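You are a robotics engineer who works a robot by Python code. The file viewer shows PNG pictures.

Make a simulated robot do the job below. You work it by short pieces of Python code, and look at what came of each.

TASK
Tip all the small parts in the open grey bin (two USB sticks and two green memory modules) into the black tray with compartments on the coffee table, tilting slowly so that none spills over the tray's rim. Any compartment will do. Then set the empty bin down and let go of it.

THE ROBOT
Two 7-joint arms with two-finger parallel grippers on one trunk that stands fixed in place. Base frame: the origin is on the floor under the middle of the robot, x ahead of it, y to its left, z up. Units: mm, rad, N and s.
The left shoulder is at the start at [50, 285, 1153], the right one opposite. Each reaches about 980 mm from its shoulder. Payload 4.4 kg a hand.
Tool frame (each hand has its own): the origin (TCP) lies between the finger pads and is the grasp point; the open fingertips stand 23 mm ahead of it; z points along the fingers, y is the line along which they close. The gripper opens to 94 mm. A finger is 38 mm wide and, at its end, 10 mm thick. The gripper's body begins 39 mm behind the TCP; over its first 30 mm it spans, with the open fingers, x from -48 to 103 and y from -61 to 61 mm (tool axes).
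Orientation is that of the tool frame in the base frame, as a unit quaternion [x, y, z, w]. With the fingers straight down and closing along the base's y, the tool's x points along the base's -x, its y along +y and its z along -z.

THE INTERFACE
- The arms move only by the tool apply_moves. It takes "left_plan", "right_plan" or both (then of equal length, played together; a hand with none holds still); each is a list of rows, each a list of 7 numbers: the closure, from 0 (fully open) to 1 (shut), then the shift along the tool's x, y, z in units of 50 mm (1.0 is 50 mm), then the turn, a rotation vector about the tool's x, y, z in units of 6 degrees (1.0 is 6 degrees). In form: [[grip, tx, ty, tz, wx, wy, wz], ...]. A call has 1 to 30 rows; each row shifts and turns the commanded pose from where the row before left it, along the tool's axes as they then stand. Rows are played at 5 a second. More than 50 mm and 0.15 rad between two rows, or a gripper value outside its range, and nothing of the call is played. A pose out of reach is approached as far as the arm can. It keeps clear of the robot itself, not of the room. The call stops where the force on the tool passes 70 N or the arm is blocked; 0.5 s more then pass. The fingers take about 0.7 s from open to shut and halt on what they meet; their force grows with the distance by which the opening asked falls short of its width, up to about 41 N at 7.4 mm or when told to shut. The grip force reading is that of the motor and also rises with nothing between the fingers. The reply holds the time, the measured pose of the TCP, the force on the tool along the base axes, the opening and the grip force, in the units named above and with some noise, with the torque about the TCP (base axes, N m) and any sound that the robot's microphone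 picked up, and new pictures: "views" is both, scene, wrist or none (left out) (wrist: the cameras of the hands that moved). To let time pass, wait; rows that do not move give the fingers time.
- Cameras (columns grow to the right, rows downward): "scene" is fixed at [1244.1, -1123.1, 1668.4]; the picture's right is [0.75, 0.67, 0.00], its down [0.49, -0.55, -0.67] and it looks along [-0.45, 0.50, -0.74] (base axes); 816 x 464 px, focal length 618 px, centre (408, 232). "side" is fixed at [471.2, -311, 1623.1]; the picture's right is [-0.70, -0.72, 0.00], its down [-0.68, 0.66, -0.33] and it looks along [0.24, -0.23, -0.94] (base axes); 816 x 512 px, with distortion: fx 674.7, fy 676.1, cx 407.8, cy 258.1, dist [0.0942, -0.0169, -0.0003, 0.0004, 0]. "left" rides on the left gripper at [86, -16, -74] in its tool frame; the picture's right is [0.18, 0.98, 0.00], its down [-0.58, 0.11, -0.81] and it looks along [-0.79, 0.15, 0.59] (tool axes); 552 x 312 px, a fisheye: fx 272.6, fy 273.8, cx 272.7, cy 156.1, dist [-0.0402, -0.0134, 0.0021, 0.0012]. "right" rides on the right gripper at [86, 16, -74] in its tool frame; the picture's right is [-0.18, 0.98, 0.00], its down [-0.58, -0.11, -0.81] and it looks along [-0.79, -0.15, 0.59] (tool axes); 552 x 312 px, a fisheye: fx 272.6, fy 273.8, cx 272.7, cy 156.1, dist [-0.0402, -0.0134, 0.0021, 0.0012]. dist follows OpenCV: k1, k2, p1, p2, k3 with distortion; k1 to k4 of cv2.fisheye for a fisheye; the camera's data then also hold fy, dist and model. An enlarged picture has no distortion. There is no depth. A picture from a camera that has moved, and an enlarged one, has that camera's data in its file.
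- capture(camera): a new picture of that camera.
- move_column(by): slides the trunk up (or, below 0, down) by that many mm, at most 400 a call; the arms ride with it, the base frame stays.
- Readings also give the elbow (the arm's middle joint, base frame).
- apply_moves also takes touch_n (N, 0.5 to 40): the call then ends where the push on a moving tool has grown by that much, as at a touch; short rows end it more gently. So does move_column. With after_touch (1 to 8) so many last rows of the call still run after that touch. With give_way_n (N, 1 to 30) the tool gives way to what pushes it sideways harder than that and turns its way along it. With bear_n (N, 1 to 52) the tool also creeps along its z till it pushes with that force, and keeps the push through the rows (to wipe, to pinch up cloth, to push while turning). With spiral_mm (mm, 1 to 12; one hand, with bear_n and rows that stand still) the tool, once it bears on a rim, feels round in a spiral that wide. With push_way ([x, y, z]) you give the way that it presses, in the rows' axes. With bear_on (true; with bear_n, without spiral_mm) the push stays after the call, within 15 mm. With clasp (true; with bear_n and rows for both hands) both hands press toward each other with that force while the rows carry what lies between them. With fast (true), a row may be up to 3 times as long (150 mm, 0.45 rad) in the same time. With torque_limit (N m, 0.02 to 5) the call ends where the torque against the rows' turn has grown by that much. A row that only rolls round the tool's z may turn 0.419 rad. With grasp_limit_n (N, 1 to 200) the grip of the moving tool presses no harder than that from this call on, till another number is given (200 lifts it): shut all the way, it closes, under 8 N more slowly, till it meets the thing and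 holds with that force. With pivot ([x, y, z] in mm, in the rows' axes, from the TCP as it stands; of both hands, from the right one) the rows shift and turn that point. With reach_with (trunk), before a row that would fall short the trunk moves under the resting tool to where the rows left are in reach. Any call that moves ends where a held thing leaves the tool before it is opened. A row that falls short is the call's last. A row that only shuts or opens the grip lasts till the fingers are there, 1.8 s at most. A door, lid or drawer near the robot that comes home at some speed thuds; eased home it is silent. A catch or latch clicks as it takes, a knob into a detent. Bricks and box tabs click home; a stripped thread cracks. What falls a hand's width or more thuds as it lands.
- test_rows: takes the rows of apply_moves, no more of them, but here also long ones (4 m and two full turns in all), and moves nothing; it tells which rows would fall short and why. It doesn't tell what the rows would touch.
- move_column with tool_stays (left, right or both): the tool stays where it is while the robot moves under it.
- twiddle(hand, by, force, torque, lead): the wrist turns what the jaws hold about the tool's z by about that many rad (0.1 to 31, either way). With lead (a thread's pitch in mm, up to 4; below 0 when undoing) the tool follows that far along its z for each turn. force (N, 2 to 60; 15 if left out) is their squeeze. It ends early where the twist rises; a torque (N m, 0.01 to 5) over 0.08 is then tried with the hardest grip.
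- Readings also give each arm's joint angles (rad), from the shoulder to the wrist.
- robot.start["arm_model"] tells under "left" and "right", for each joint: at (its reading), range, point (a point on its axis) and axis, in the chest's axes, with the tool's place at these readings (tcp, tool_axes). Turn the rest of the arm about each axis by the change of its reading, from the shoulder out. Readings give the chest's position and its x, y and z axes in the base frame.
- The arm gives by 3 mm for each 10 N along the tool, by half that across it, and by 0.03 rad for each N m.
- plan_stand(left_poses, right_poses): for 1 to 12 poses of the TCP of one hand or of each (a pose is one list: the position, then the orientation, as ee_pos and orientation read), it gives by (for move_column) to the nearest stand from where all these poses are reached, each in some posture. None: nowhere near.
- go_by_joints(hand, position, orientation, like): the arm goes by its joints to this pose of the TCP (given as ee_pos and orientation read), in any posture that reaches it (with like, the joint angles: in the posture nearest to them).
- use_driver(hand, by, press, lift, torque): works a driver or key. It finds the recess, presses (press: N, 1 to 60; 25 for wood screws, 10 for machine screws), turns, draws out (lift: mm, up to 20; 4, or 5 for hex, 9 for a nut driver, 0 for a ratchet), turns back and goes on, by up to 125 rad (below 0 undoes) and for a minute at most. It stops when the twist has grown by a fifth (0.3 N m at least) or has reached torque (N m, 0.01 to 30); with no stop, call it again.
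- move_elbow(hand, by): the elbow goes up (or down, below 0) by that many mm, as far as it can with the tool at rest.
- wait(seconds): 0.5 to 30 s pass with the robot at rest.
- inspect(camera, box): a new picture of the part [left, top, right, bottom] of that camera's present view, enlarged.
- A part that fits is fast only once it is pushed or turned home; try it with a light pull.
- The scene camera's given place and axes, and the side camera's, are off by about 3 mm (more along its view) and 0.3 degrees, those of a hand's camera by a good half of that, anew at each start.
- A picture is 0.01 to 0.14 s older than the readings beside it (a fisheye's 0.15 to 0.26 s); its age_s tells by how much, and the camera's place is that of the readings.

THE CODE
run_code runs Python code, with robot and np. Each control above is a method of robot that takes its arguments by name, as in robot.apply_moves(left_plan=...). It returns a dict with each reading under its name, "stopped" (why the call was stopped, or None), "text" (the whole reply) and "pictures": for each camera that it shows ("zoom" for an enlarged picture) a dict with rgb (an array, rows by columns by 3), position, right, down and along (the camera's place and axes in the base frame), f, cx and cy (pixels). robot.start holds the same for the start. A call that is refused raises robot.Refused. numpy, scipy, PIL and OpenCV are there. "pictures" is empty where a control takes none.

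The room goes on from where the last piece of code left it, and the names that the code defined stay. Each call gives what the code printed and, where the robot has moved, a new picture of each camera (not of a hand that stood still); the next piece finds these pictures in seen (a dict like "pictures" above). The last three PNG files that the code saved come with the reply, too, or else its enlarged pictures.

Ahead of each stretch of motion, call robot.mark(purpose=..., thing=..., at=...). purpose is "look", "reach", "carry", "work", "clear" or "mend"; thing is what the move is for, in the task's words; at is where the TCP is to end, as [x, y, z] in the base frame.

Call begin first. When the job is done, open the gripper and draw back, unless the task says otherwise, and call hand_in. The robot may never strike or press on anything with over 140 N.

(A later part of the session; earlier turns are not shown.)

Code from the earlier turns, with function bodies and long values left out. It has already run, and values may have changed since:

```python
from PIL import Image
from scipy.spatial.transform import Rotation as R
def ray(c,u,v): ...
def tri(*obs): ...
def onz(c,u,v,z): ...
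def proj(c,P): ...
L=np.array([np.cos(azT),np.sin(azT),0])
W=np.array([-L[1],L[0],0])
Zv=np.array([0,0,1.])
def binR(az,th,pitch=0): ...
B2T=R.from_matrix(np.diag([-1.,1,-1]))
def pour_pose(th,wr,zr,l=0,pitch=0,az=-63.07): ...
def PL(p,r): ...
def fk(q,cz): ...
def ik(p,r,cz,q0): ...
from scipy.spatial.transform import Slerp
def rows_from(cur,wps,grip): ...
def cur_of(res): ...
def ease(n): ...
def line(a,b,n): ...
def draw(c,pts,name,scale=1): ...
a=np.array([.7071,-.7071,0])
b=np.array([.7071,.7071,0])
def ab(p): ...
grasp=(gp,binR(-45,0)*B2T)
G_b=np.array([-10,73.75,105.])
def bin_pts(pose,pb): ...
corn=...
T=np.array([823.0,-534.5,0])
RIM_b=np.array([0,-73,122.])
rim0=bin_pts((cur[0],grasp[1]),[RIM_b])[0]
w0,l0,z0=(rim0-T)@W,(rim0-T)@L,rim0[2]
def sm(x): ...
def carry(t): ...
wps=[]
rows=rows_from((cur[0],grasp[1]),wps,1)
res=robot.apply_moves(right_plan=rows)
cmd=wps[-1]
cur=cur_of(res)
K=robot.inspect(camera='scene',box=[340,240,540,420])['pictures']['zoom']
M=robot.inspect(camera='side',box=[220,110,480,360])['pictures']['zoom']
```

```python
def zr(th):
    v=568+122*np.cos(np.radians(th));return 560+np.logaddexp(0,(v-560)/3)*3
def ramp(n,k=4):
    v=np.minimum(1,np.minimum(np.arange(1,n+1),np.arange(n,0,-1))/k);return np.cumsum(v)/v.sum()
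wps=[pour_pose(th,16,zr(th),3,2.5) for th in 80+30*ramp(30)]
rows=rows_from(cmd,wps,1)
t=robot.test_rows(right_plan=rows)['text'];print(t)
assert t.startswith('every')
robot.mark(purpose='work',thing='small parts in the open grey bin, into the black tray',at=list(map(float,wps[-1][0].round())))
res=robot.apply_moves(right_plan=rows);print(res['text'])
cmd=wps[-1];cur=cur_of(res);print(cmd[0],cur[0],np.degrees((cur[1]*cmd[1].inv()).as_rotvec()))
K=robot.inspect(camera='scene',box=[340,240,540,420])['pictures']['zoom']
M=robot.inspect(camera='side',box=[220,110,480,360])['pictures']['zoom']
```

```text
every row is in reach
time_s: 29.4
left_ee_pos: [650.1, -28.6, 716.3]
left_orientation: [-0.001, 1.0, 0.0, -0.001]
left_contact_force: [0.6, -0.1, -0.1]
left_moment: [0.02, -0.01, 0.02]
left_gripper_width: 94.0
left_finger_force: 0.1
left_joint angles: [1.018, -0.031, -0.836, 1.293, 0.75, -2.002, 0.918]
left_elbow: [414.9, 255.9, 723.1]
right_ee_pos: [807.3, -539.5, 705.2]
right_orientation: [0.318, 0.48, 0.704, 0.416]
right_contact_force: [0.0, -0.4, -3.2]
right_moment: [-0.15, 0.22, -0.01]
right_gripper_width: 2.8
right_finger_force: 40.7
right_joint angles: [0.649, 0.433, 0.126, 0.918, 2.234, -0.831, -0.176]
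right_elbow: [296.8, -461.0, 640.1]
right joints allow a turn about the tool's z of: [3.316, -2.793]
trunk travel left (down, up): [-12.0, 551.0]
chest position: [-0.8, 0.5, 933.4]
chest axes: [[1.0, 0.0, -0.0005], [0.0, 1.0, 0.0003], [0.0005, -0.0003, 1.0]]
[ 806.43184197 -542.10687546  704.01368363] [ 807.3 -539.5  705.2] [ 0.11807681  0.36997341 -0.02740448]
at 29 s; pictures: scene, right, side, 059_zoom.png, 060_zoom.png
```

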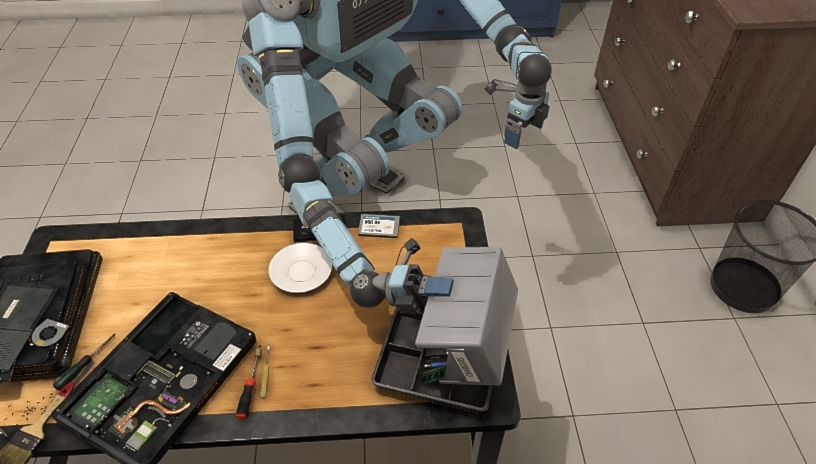

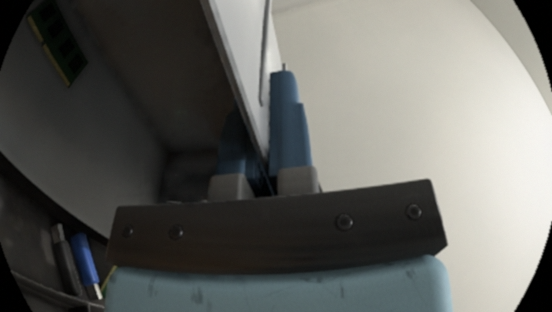

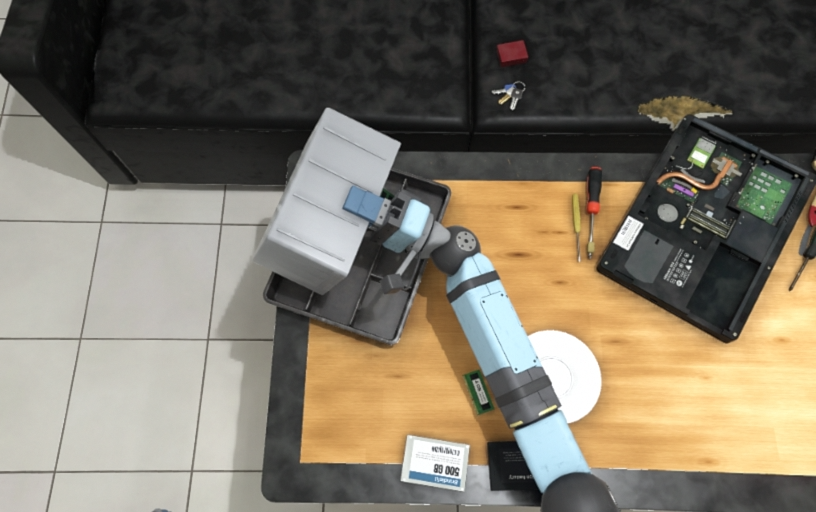

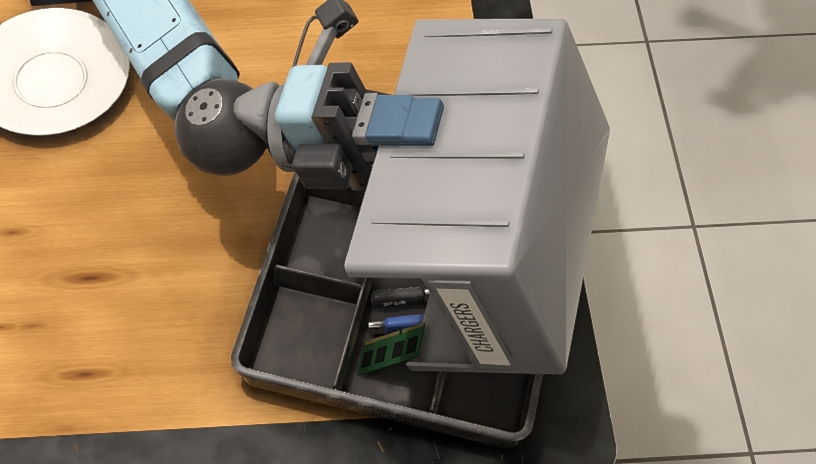

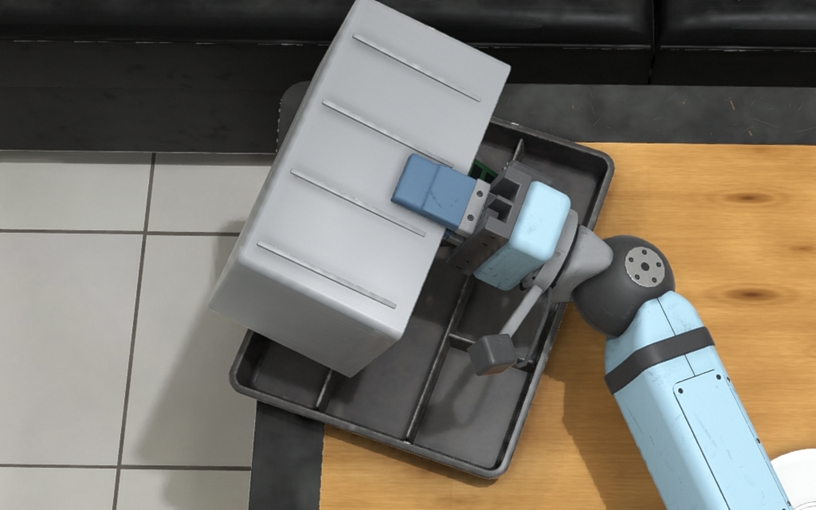

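```python
wps=[pour_pose(th,16,zr(th),3,2.5) for th in 110+9*ramp(12,3)]
rows=rows_from(cmd,wps,1)
t=robot.test_rows(right_plan=rows)['text'];print(t)
assert t.startswith('every')
robot.mark(purpose='work',thing='small parts in the open grey bin, into the black tray',at=list(map(float,wps[-1][0].round())))
res=robot.apply_moves(right_plan=rows);print(res['text'])
cmd=wps[-1];cur=cur_of(res);print(cmd[0],cur[0],np.degrees((cur[1]*cmd[1].inv()).as_rotvec()))
K=robot.inspect(camera='scene',box=[340,240,540,420])['pictures']['zoom']
M=robot.inspect(camera='side',box=[220,110,480,360])['pictures']['zoom']
```

```text
every row is in reach
time_s: 32.2
left_ee_pos: [650.0, -28.6, 716.1]
left_orientation: [-0.001, 1.0, 0.0, -0.001]
left_contact_force: [-0.4, 0.1, 0.5]
left_moment: [0.02, 0.01, -0.01]
left_gripper_width: 94.0
left_finger_force: 0.1
left_joint angles: [1.018, -0.031, -0.834, 1.295, 0.75, -2.004, 0.918]
left_elbow: [412.6, 257.8, 722.3]
right_ee_pos: [786.9, -550.0, 696.8]
right_orientation: [0.284, 0.423, 0.74, 0.44]
right_contact_force: [-0.3, -0.8, -3.9]
right_moment: [-0.14, 0.28, 0.0]
right_gripper_width: 2.8
right_finger_force: 41.3
right_joint angles: [0.625, 0.391, 0.22, 0.894, 2.36, -0.939, -0.318]
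right_elbow: [293.7, -449.0, 627.9]
right joints allow a turn about the tool's z of: [3.491, -2.793]
trunk travel left (down, up): [-12.0, 551.0]
chest position: [0.7, -0.5, 931.1]
chest axes: [[1.0, 0.0, -0.0005], [0.0, 1.0, 0.0002], [0.0005, -0.0002, 1.0]]
[ 786.62278858 -551.82118328  696.89839405] [ 786.9 -550.   696.8] [ 0.1369407   0.29065923 -0.02056987]
at 32 s; pictures: scene, right, side, 064_zoom.png, 065_zoom.png
```

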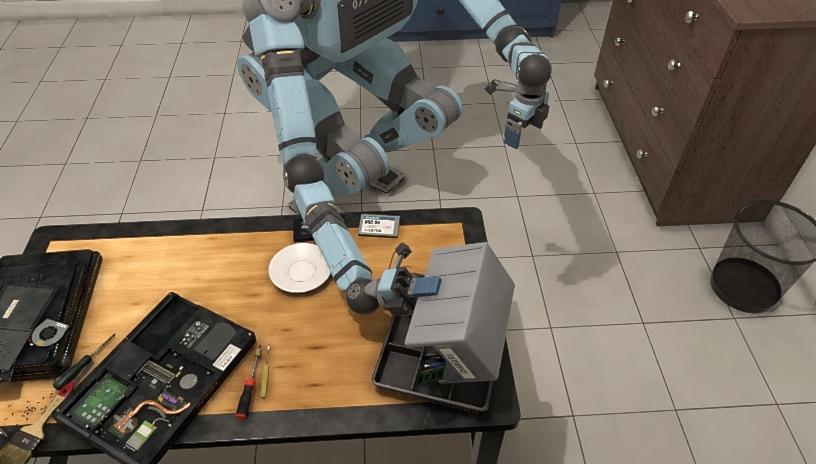

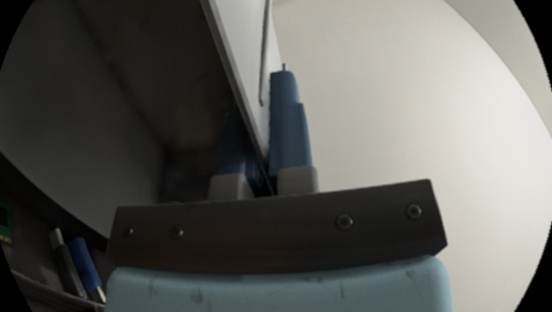

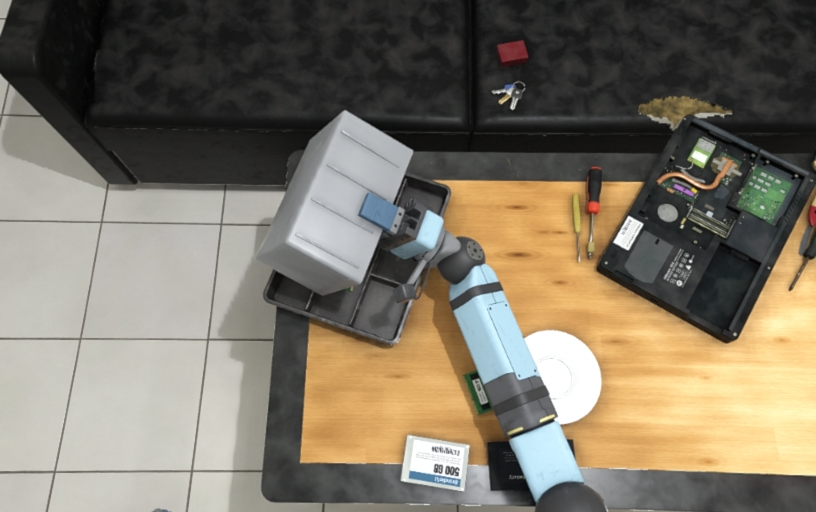

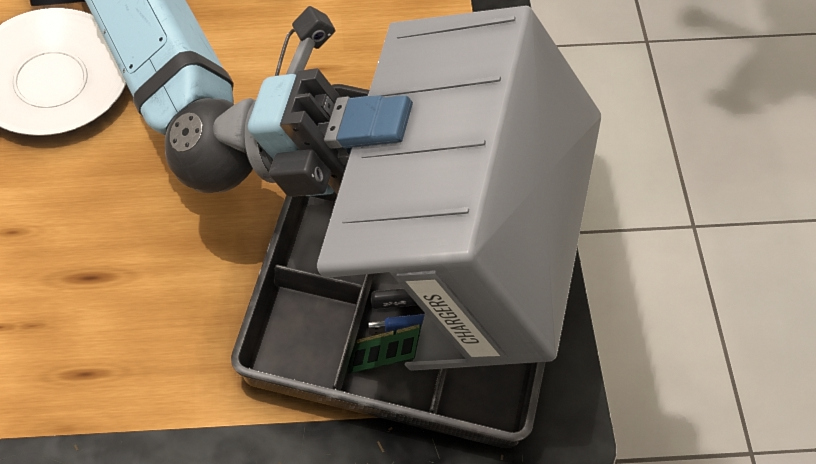

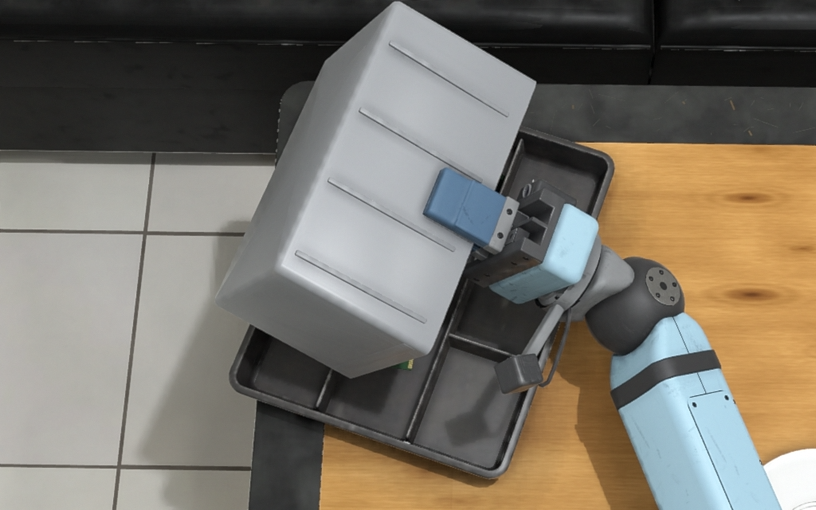

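```python
K=robot.inspect(camera='scene',box=[405,340,475,395])['pictures']['zoom']
J=robot.inspect(camera='right',box=[0,170,140,312])['pictures']['zoom']
for n,c in(('k',K),('j',J)):
    Image.fromarray((255*(c['rgb']/255.)**0.55).astype(np.uint8)).save(n+'.png')
```

```text
at 32 s; pictures: k.png, j.png
```

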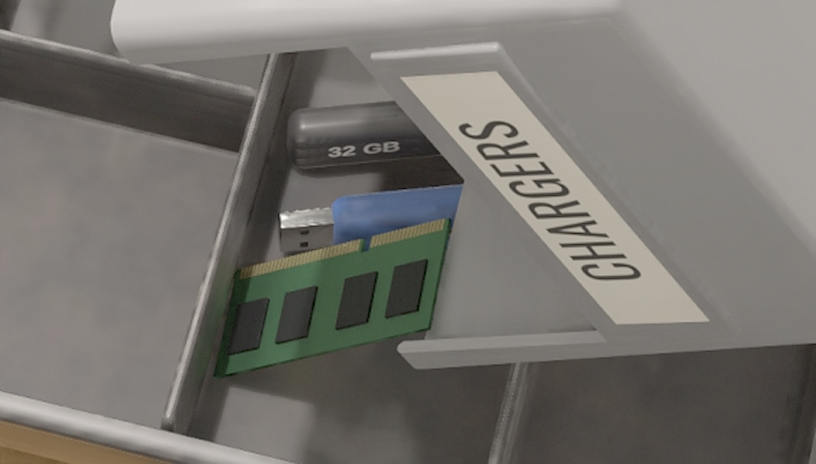

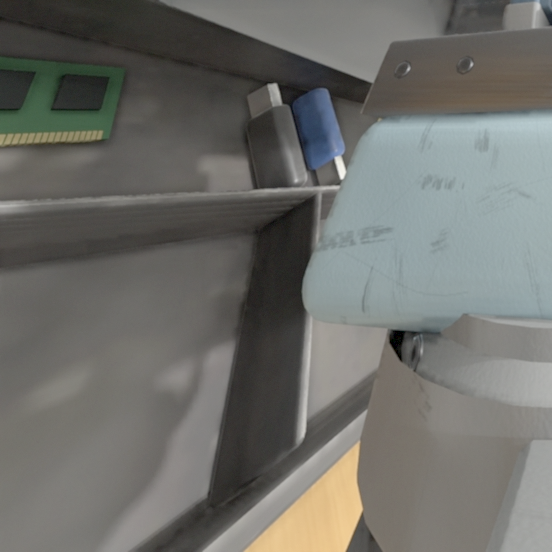

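```python
wps=[]
for t in np.arange(1,13)/12:
    th=119-19*sm((t-0.3)/0.7);w_=16+24*sm(t/0.7);z_=560+25*sm((t-0.2)/0.8)
    ps=pour_pose(th,w_,z_,3,2.5);wps.append(ps)
    w=ps[0]-162*ps[1].apply([0,0,1]);print(round(th),round(w_),round(z_),round(np.linalg.norm(w-[50,-285,932])),bin_pts(ps,corn)[:,2].min().round())
rows=rows_from(cmd,wps,1)
t=robot.test_rows(right_plan=rows)['text'];print(t)
assert t.startswith('every')
robot.mark(purpose='work',thing='small parts in the open grey bin, into the black tray',at=list(map(float,wps[-1][0].round())))
res=robot.apply_moves(right_plan=rows);print(res['text'])
cmd=wps[-1];cur=cur_of(res);print(cmd[0],cur[0],np.degrees((cur[1]*cmd[1].inv()).as_rotvec()))
K=robot.inspect(camera='scene',box=[395,320,495,400])['pictures']['zoom']
M=robot.inspect(camera='side',box=[220,110,480,360])['pictures']['zoom']
```

```text
119 17 560 760 553.0
119 19 560 761 553.0
119 23 560 763 553.0
119 27 562 764 554.0
118 32 564 765 557.0
115 35 568 764 560.0
112 38 572 763 565.0
109 40 576 762 569.0
105 40 579 761 573.0
103 40 582 760 576.0
101 40 584 760 578.0
100 40 585 760 578.0
every row is in reach
time_s: 35.0
left_ee_pos: [650.1, -28.6, 716.3]
left_orientation: [-0.001, 1.0, 0.0, -0.001]
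left_contact_force: [-0.2, 0.0, 0.6]
left_moment: [0.02, 0.04, -0.02]
left_gripper_width: 94.0
left_finger_force: 0.0
left_joint angles: [1.019, -0.031, -0.834, 1.295, 0.75, -2.004, 0.918]
left_elbow: [413.7, 254.0, 723.6]
right_ee_pos: [849.9, -516.3, 732.8]
right_orientation: [0.352, 0.537, 0.661, 0.388]
right_contact_force: [0.4, 0.2, -3.5]
right_moment: [-0.1, 0.22, 0.01]
right_gripper_width: 2.8
right_finger_force: 40.8
right_joint angles: [0.766, 0.487, -0.07, 0.885, 2.105, -0.707, 0.021]
right_elbow: [322.8, -482.3, 679.9]
right joints allow a turn about the tool's z of: [3.316, -2.967]
trunk travel left (down, up): [-12.0, 551.0]
chest position: [0.7, -0.5, 931.1]
chest axes: [[1.0, 0.0, -0.0005], [0.0, 1.0, 0.0003], [0.0005, -0.0003, 1.0]]
[ 850.6165294  -519.84548182  732.76838945] [ 849.9 -516.3  732.8] [ 0.30433096  0.03715366 -0.09520475]
at 35 s; pictures: scene, right, side, 071_zoom.png, 072_zoom.png
```

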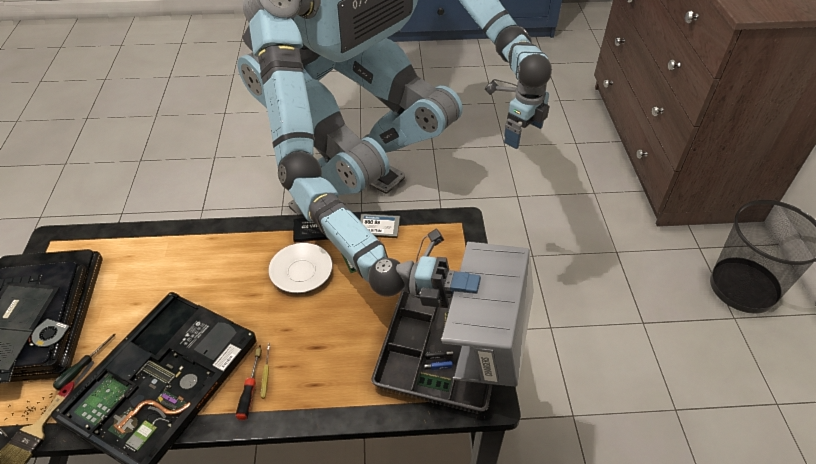

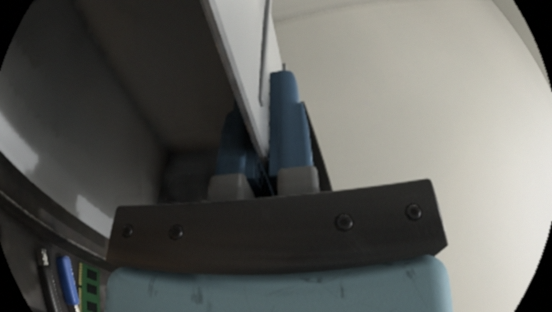

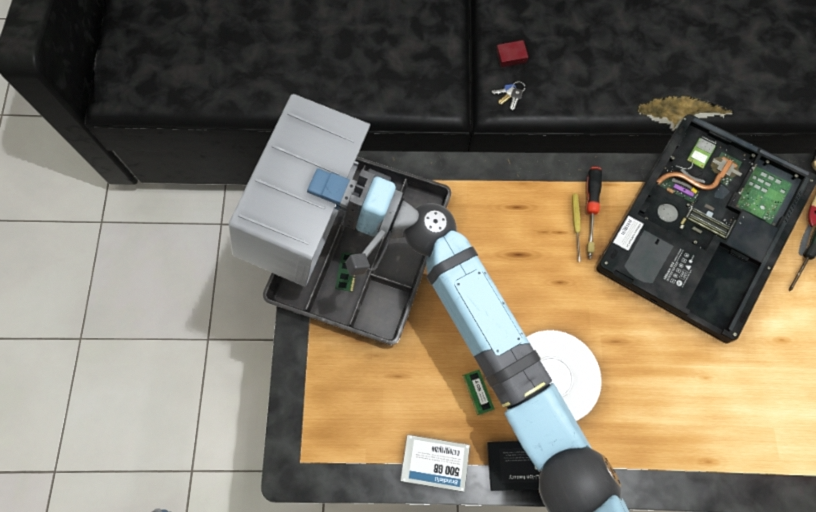

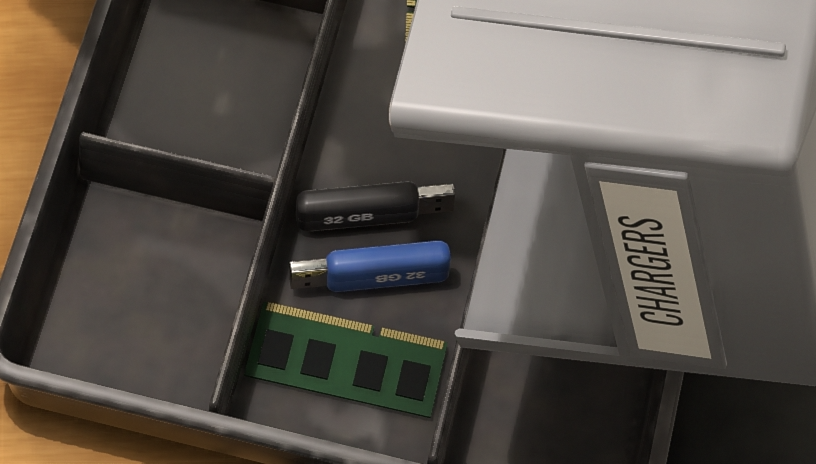

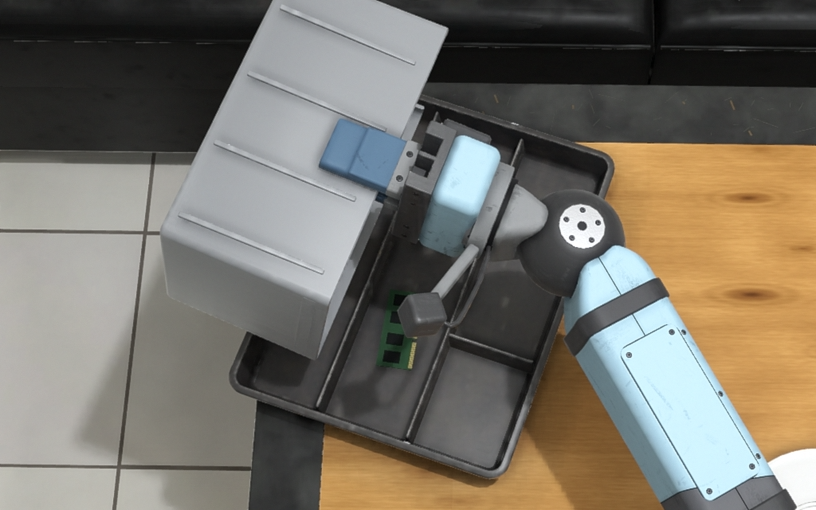

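```python
place=(np.array([668.8,-636.4,612.])+a*5,binR(-45,-1.4)*B2T)
sl=Slerp([0,1],R.concatenate([cur[1],place[1]]))
edge=np.array([[x,y,z] for x in np.linspace(-117,117,9) for y in np.linspace(-76,79,9) for z in (-3,60,125)])
wps=[];N=26
for t in np.arange(1,N+1)/N:
    s=sm(t/0.82)
    p=cur[0]*(1-s)+place[0]*s
    p[2]=cur[0][2]+16*np.sin(np.pi*min(t/0.55,1))**2-(cur[0][2]-620)*sm((t-0.42)/0.58)
    ps=(p,sl(s));wps.append(ps)
    e=bin_pts(ps,edge);ov=(abs((e-T)@W)<130)&(abs((e-T)@L)<165)
    w=p-162*ps[1].apply([0,0,1])
    print(p.round(),round(np.linalg.norm(w-[50,-285,932])),e[:,2].min().round(),e[ov,2].min().round() if ov.any() else None)
rows=rows_from(cur,wps,1);print(np.abs(np.array(rows)).max(0))
print(robot.test_rows(right_plan=rows)['text'])
```

```text
[ 849. -517.  734.] 757 577.0 577.0
[ 846. -519.  736.] 753 579.0 579.0
[ 841. -522.  739.] 748 584.0 584.0
[ 835. -527.  742.] 742 589.0 589.0
[ 827. -532.  745.] 735 589.0 589.0
[ 817. -539.  748.] 728 584.0 584.0
[ 807. -546.  749.] 722 575.0 575.0
[ 795. -555.  748.] 717 567.0 567.0
[ 783. -563.  746.] 714 559.0 559.0
[ 770. -572.  743.] 712 554.0 554.0
[ 757. -581.  740.] 711 551.0 551.0
[ 744. -590.  735.] 711 551.0 560.0
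[ 731. -599.  729.] 712 552.0 584.0
[ 719. -607.  722.] 714 555.0 596.0
[ 708. -615.  714.] 716 559.0 598.0
[ 698. -622.  704.] 717 561.0 595.0
[ 690. -628.  693.] 720 562.0 587.0
[ 683. -633.  682.] 722 561.0 576.0
[ 677. -636.  670.] 724 557.0 563.0
[ 674. -639.  659.] 726 550.0 None
[ 672. -640.  648.] 728 540.0 None
[ 672. -640.  638.] 729 530.0 None
[ 672. -640.  631.] 731 523.0 None
[ 672. -640.  625.] 732 517.0 None
[ 672. -640.  621.] 733 513.0 None
[ 672. -640.  620.] 733 512.0 None
[1.         0.03498564 0.32183149 0.27204163 1.2384306  0.1680297
 0.19539394]
every row is in reach
at 35 s; pictures: scene, side
```

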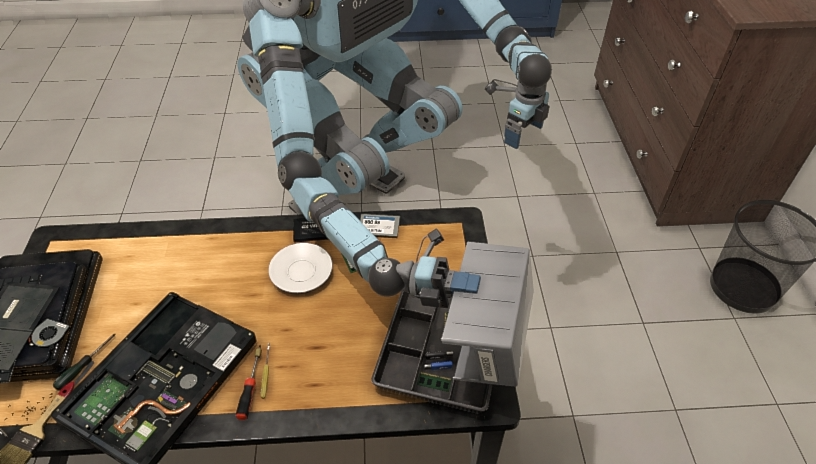

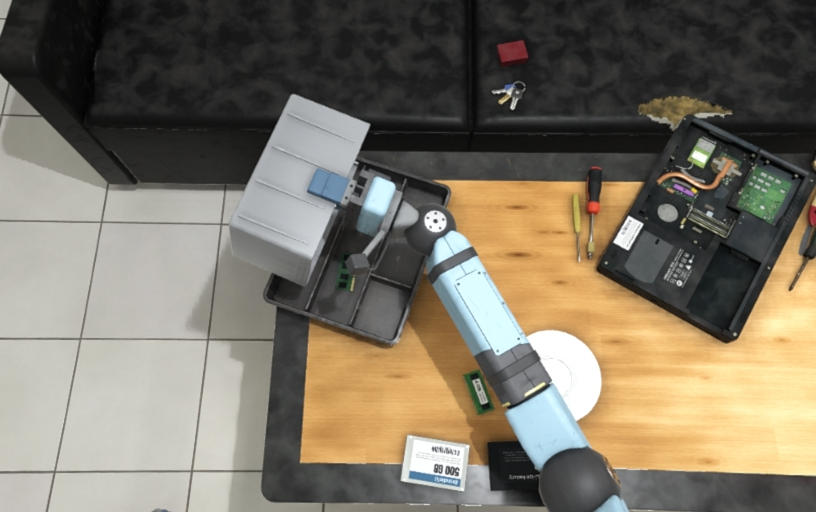

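```python
wps=[];mn=[]
for t in np.arange(1,N+1)/N:
    s=sm(t/0.82)
    p=cur[0]*(1-s)+place[0]*s
    p[2]=cur[0][2]+34*sm(t/0.38)-(cur[0][2]+34-620)*sm((t-0.40)/0.60)
    ps=(p,sl(s));wps.append(ps)
    e=bin_pts(ps,edge);ov=(abs((e-T)@W)<130)&(abs((e-T)@L)<165)
    if ov.any(): mn.append(e[ov,2].min().round())
print(mn);assert min(mn)>565
rows=rows_from(cur,wps,1)
t=robot.test_rows(right_plan=rows)['text'];assert t.startswith('every'),t
robot.mark(purpose='carry',thing='empty bin',at=list(map(float,place[0].round())))
res=robot.apply_moves(right_plan=rows);print(res['stopped'],res['right_ee_pos'],res['right_contact_force'],res['right_moment'])
assert res['stopped'] is None
cur=cur_of(res)
assert np.linalg.norm(cur[0][:2]-place[0][:2])<7
dn=[(cur[0]-Zv*d,cur[1]) for d in np.linspace(0,cur[0][2]-609,6)[1:]]
res=robot.apply_moves(right_plan=rows_from(cur,dn,1),touch_n=3.5);print(res['text'])
K=robot.inspect(camera='scene',box=[260,230,520,420])['pictures']['zoom']
```

```text
[np.float64(577.0), np.float64(580.0), np.float64(585.0), np.float64(592.0), np.float64(594.0), np.float64(591.0), np.float64(587.0), np.float64(582.0), np.float64(579.0), np.float64(577.0), np.float64(578.0), np.float64(588.0), np.float64(612.0), np.float64(623.0), np.float64(622.0), np.float64(616.0), np.float64(605.0), np.float64(590.0), np.float64(575.0)]
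None [673.7, -641.2, 620.7] [0.3, 0.0, -2.3] [0.18, -0.15, 0.03]
time_s: 42.3
left_ee_pos: [650.0, -28.6, 716.4]
left_orientation: [-0.001, 1.0, 0.0, 0.0]
left_contact_force: [0.5, 1.1, 0.1]
left_moment: [0.02, -0.01, 0.01]
left_gripper_width: 94.0
left_finger_force: 0.0
left_joint angles: [1.018, -0.031, -0.834, 1.295, 0.75, -2.004, 0.918]
left_elbow: [413.7, 254.0, 723.6]
right_ee_pos: [672.2, -641.2, 612.0]
right_orientation: [0.38, 0.925, -0.012, -0.007]
right_contact_force: [-0.1, -0.6, -1.6]
right_moment: [0.23, -0.06, 0.0]
right_gripper_width: 2.8
right_finger_force: 40.9
right_joint angles: [1.038, 0.948, -1.019, 1.012, 1.241, -1.522, 0.773]
right_elbow: [279.4, -614.9, 807.9]
right joints allow a turn about the tool's z of: [2.269, -3.665]
trunk travel left (down, up): [-12.0, 552.0]
chest position: [0.5, -0.5, 931.2]
chest axes: [[1.0, 0.0, -0.0002], [0.0, 1.0, 0.0002], [0.0002, -0.0002, 1.0]]
stopped in row 5 (right hand): the force on the tool changed by as much as was asked; the commanded pose now lies on the row's line, as far along as the tool got
at 42 s; pictures: scene, right, side, 079_zoom.png
```

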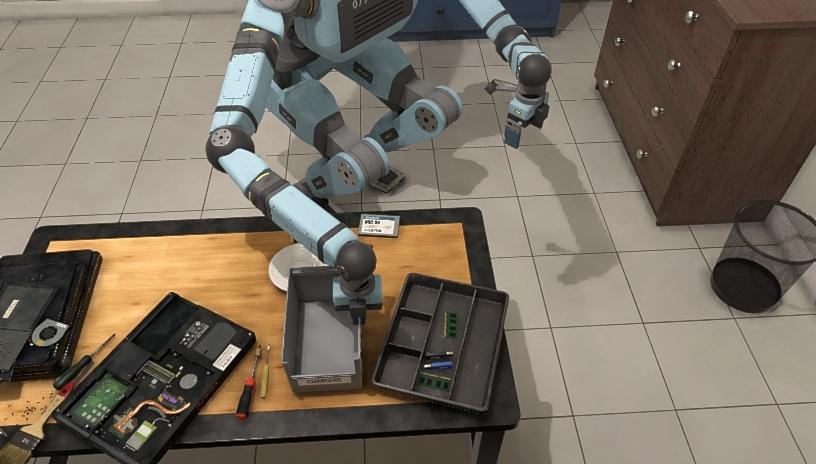

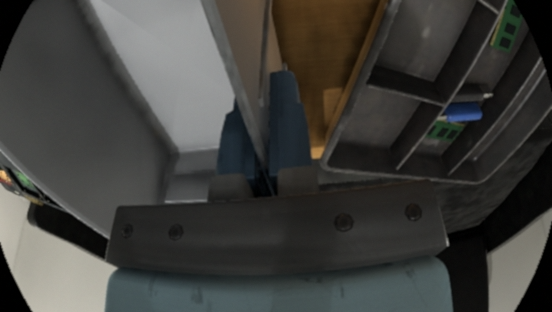

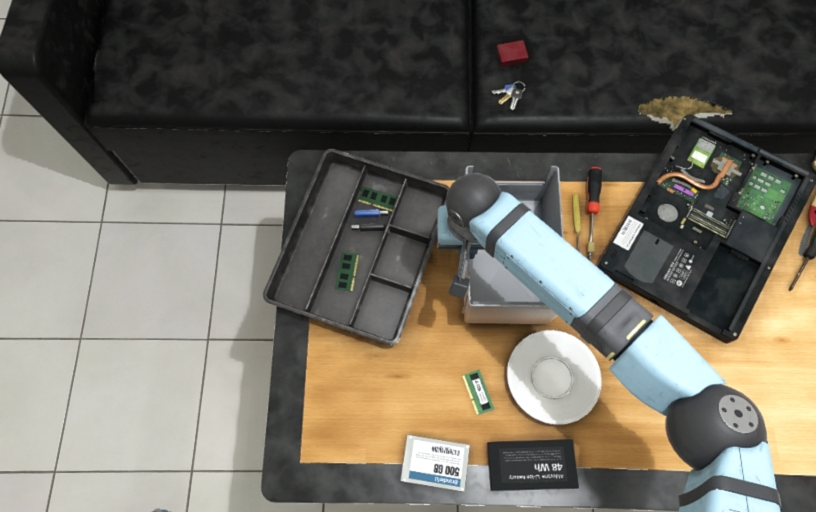

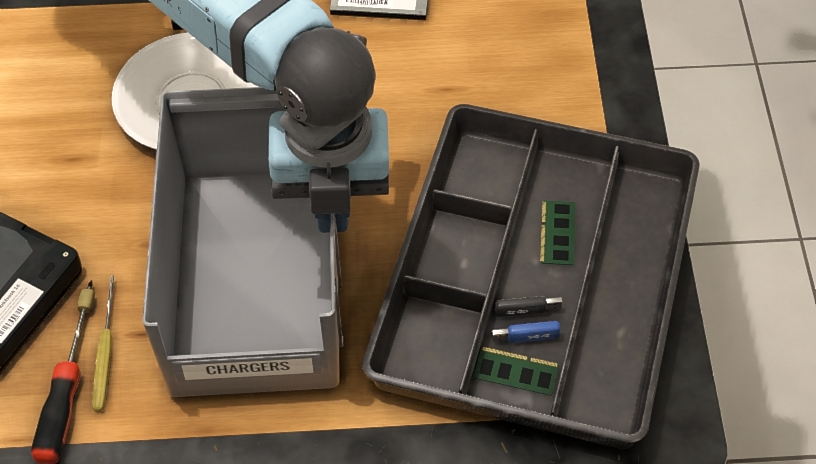

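```python
cur=cur_of(res)
wps=[cur]
for t in np.arange(1,10)/9:
    wps.append((cur[0]+Zv*150*sm(t)-a*90*sm((t-0.35)/0.65),cur[1]))
rows=rows_from(cur,wps,[0.4]+[0]*9)
t=robot.test_rows(right_plan=rows)['text'];assert t.startswith('every'),t
robot.mark(purpose='clear',thing='empty bin',at=list(map(float,wps[-1][0].round())))
res=robot.apply_moves(right_plan=rows);print(res['text'])
K=robot.inspect(camera='scene',box=[260,230,520,420])['pictures']['zoom']
M=robot.inspect(camera='side',box=[250,135,600,355])['pictures']['zoom']
```

```text
time_s: 45.8
left_ee_pos: [649.9, -28.5, 716.6]
left_orientation: [-0.001, 1.0, 0.0, 0.0]
left_contact_force: [-0.3, 0.5, -0.3]
left_moment: [0.0, 0.02, 0.02]
left_gripper_width: 94.0
left_finger_force: 0.1
left_joint angles: [1.018, -0.031, -0.834, 1.293, 0.75, -2.002, 0.918]
left_elbow: [413.7, 254.0, 723.6]
right_ee_pos: [611.8, -577.7, 763.5]
right_orientation: [0.38, 0.925, -0.012, -0.007]
right_contact_force: [-0.4, 0.1, 0.0]
right_moment: [-0.01, -0.01, -0.03]
right_gripper_width: 93.9
right_finger_force: 0.1
right_joint angles: [1.11, 1.129, -0.944, 1.471, 1.346, -1.777, 1.04]
right_elbow: [229.7, -659.4, 852.7]
right joints allow a turn about the tool's z of: [1.92, -4.014]
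trunk travel left (down, up): [-12.0, 552.0]
chest position: [-1.2, -0.3, 932.4]
chest axes: [[1.0, 0.0, 0.0], [0.0, 1.0, 0.0], [0.0, 0.0, 1.0]]
at 46 s; pictures: scene, right, side, 083_zoom.png, 084_zoom.png
```

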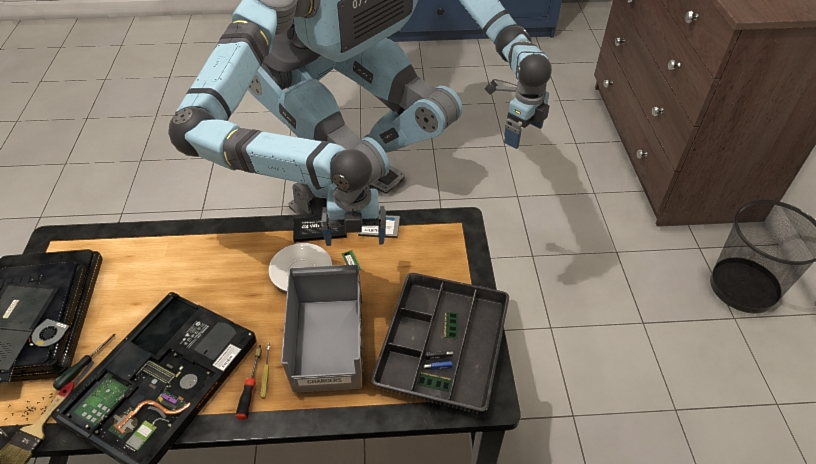

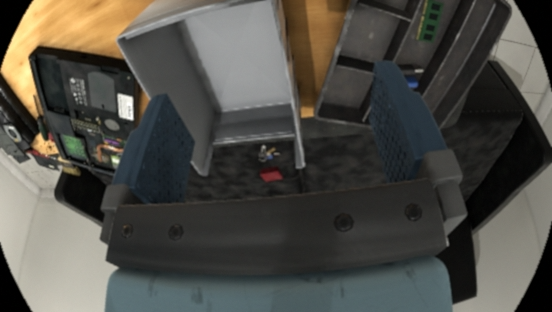

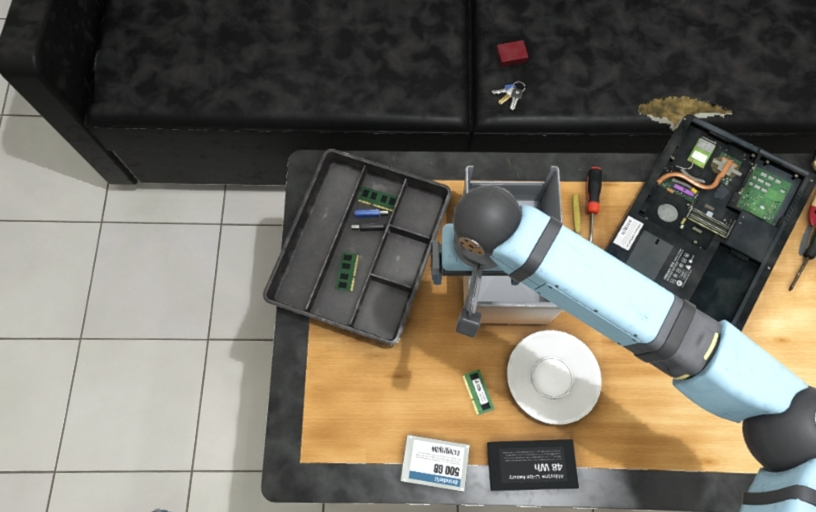

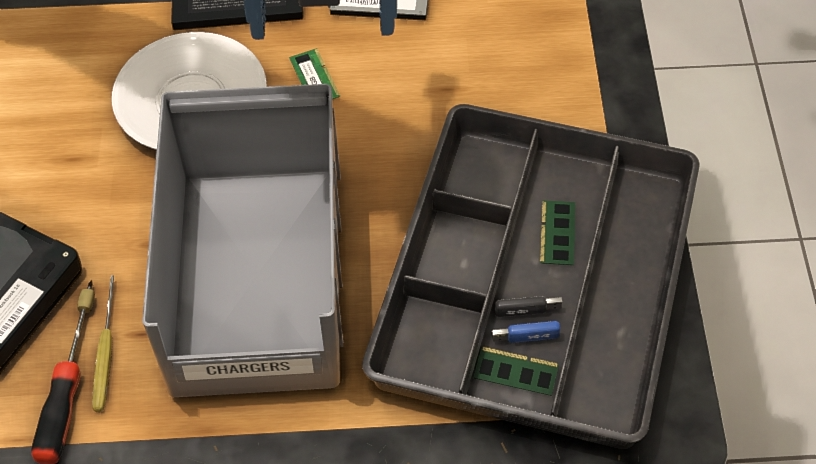

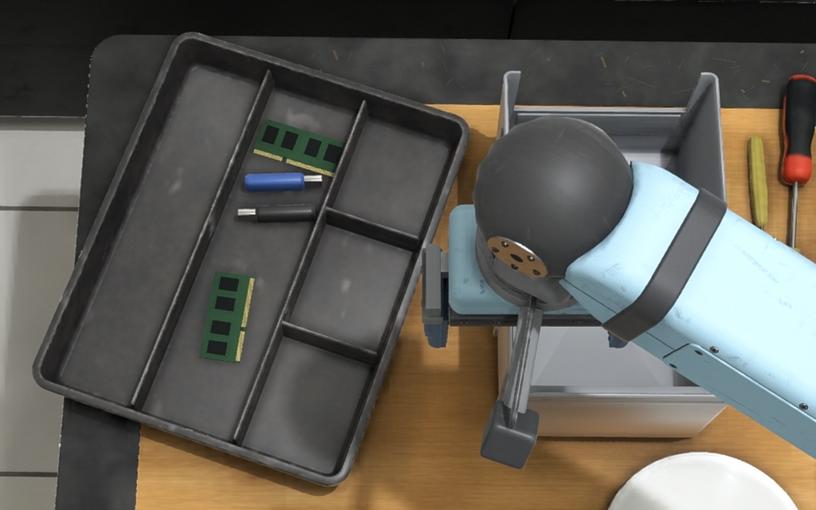

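Request:
hand_in()

```text
Handed in.
```

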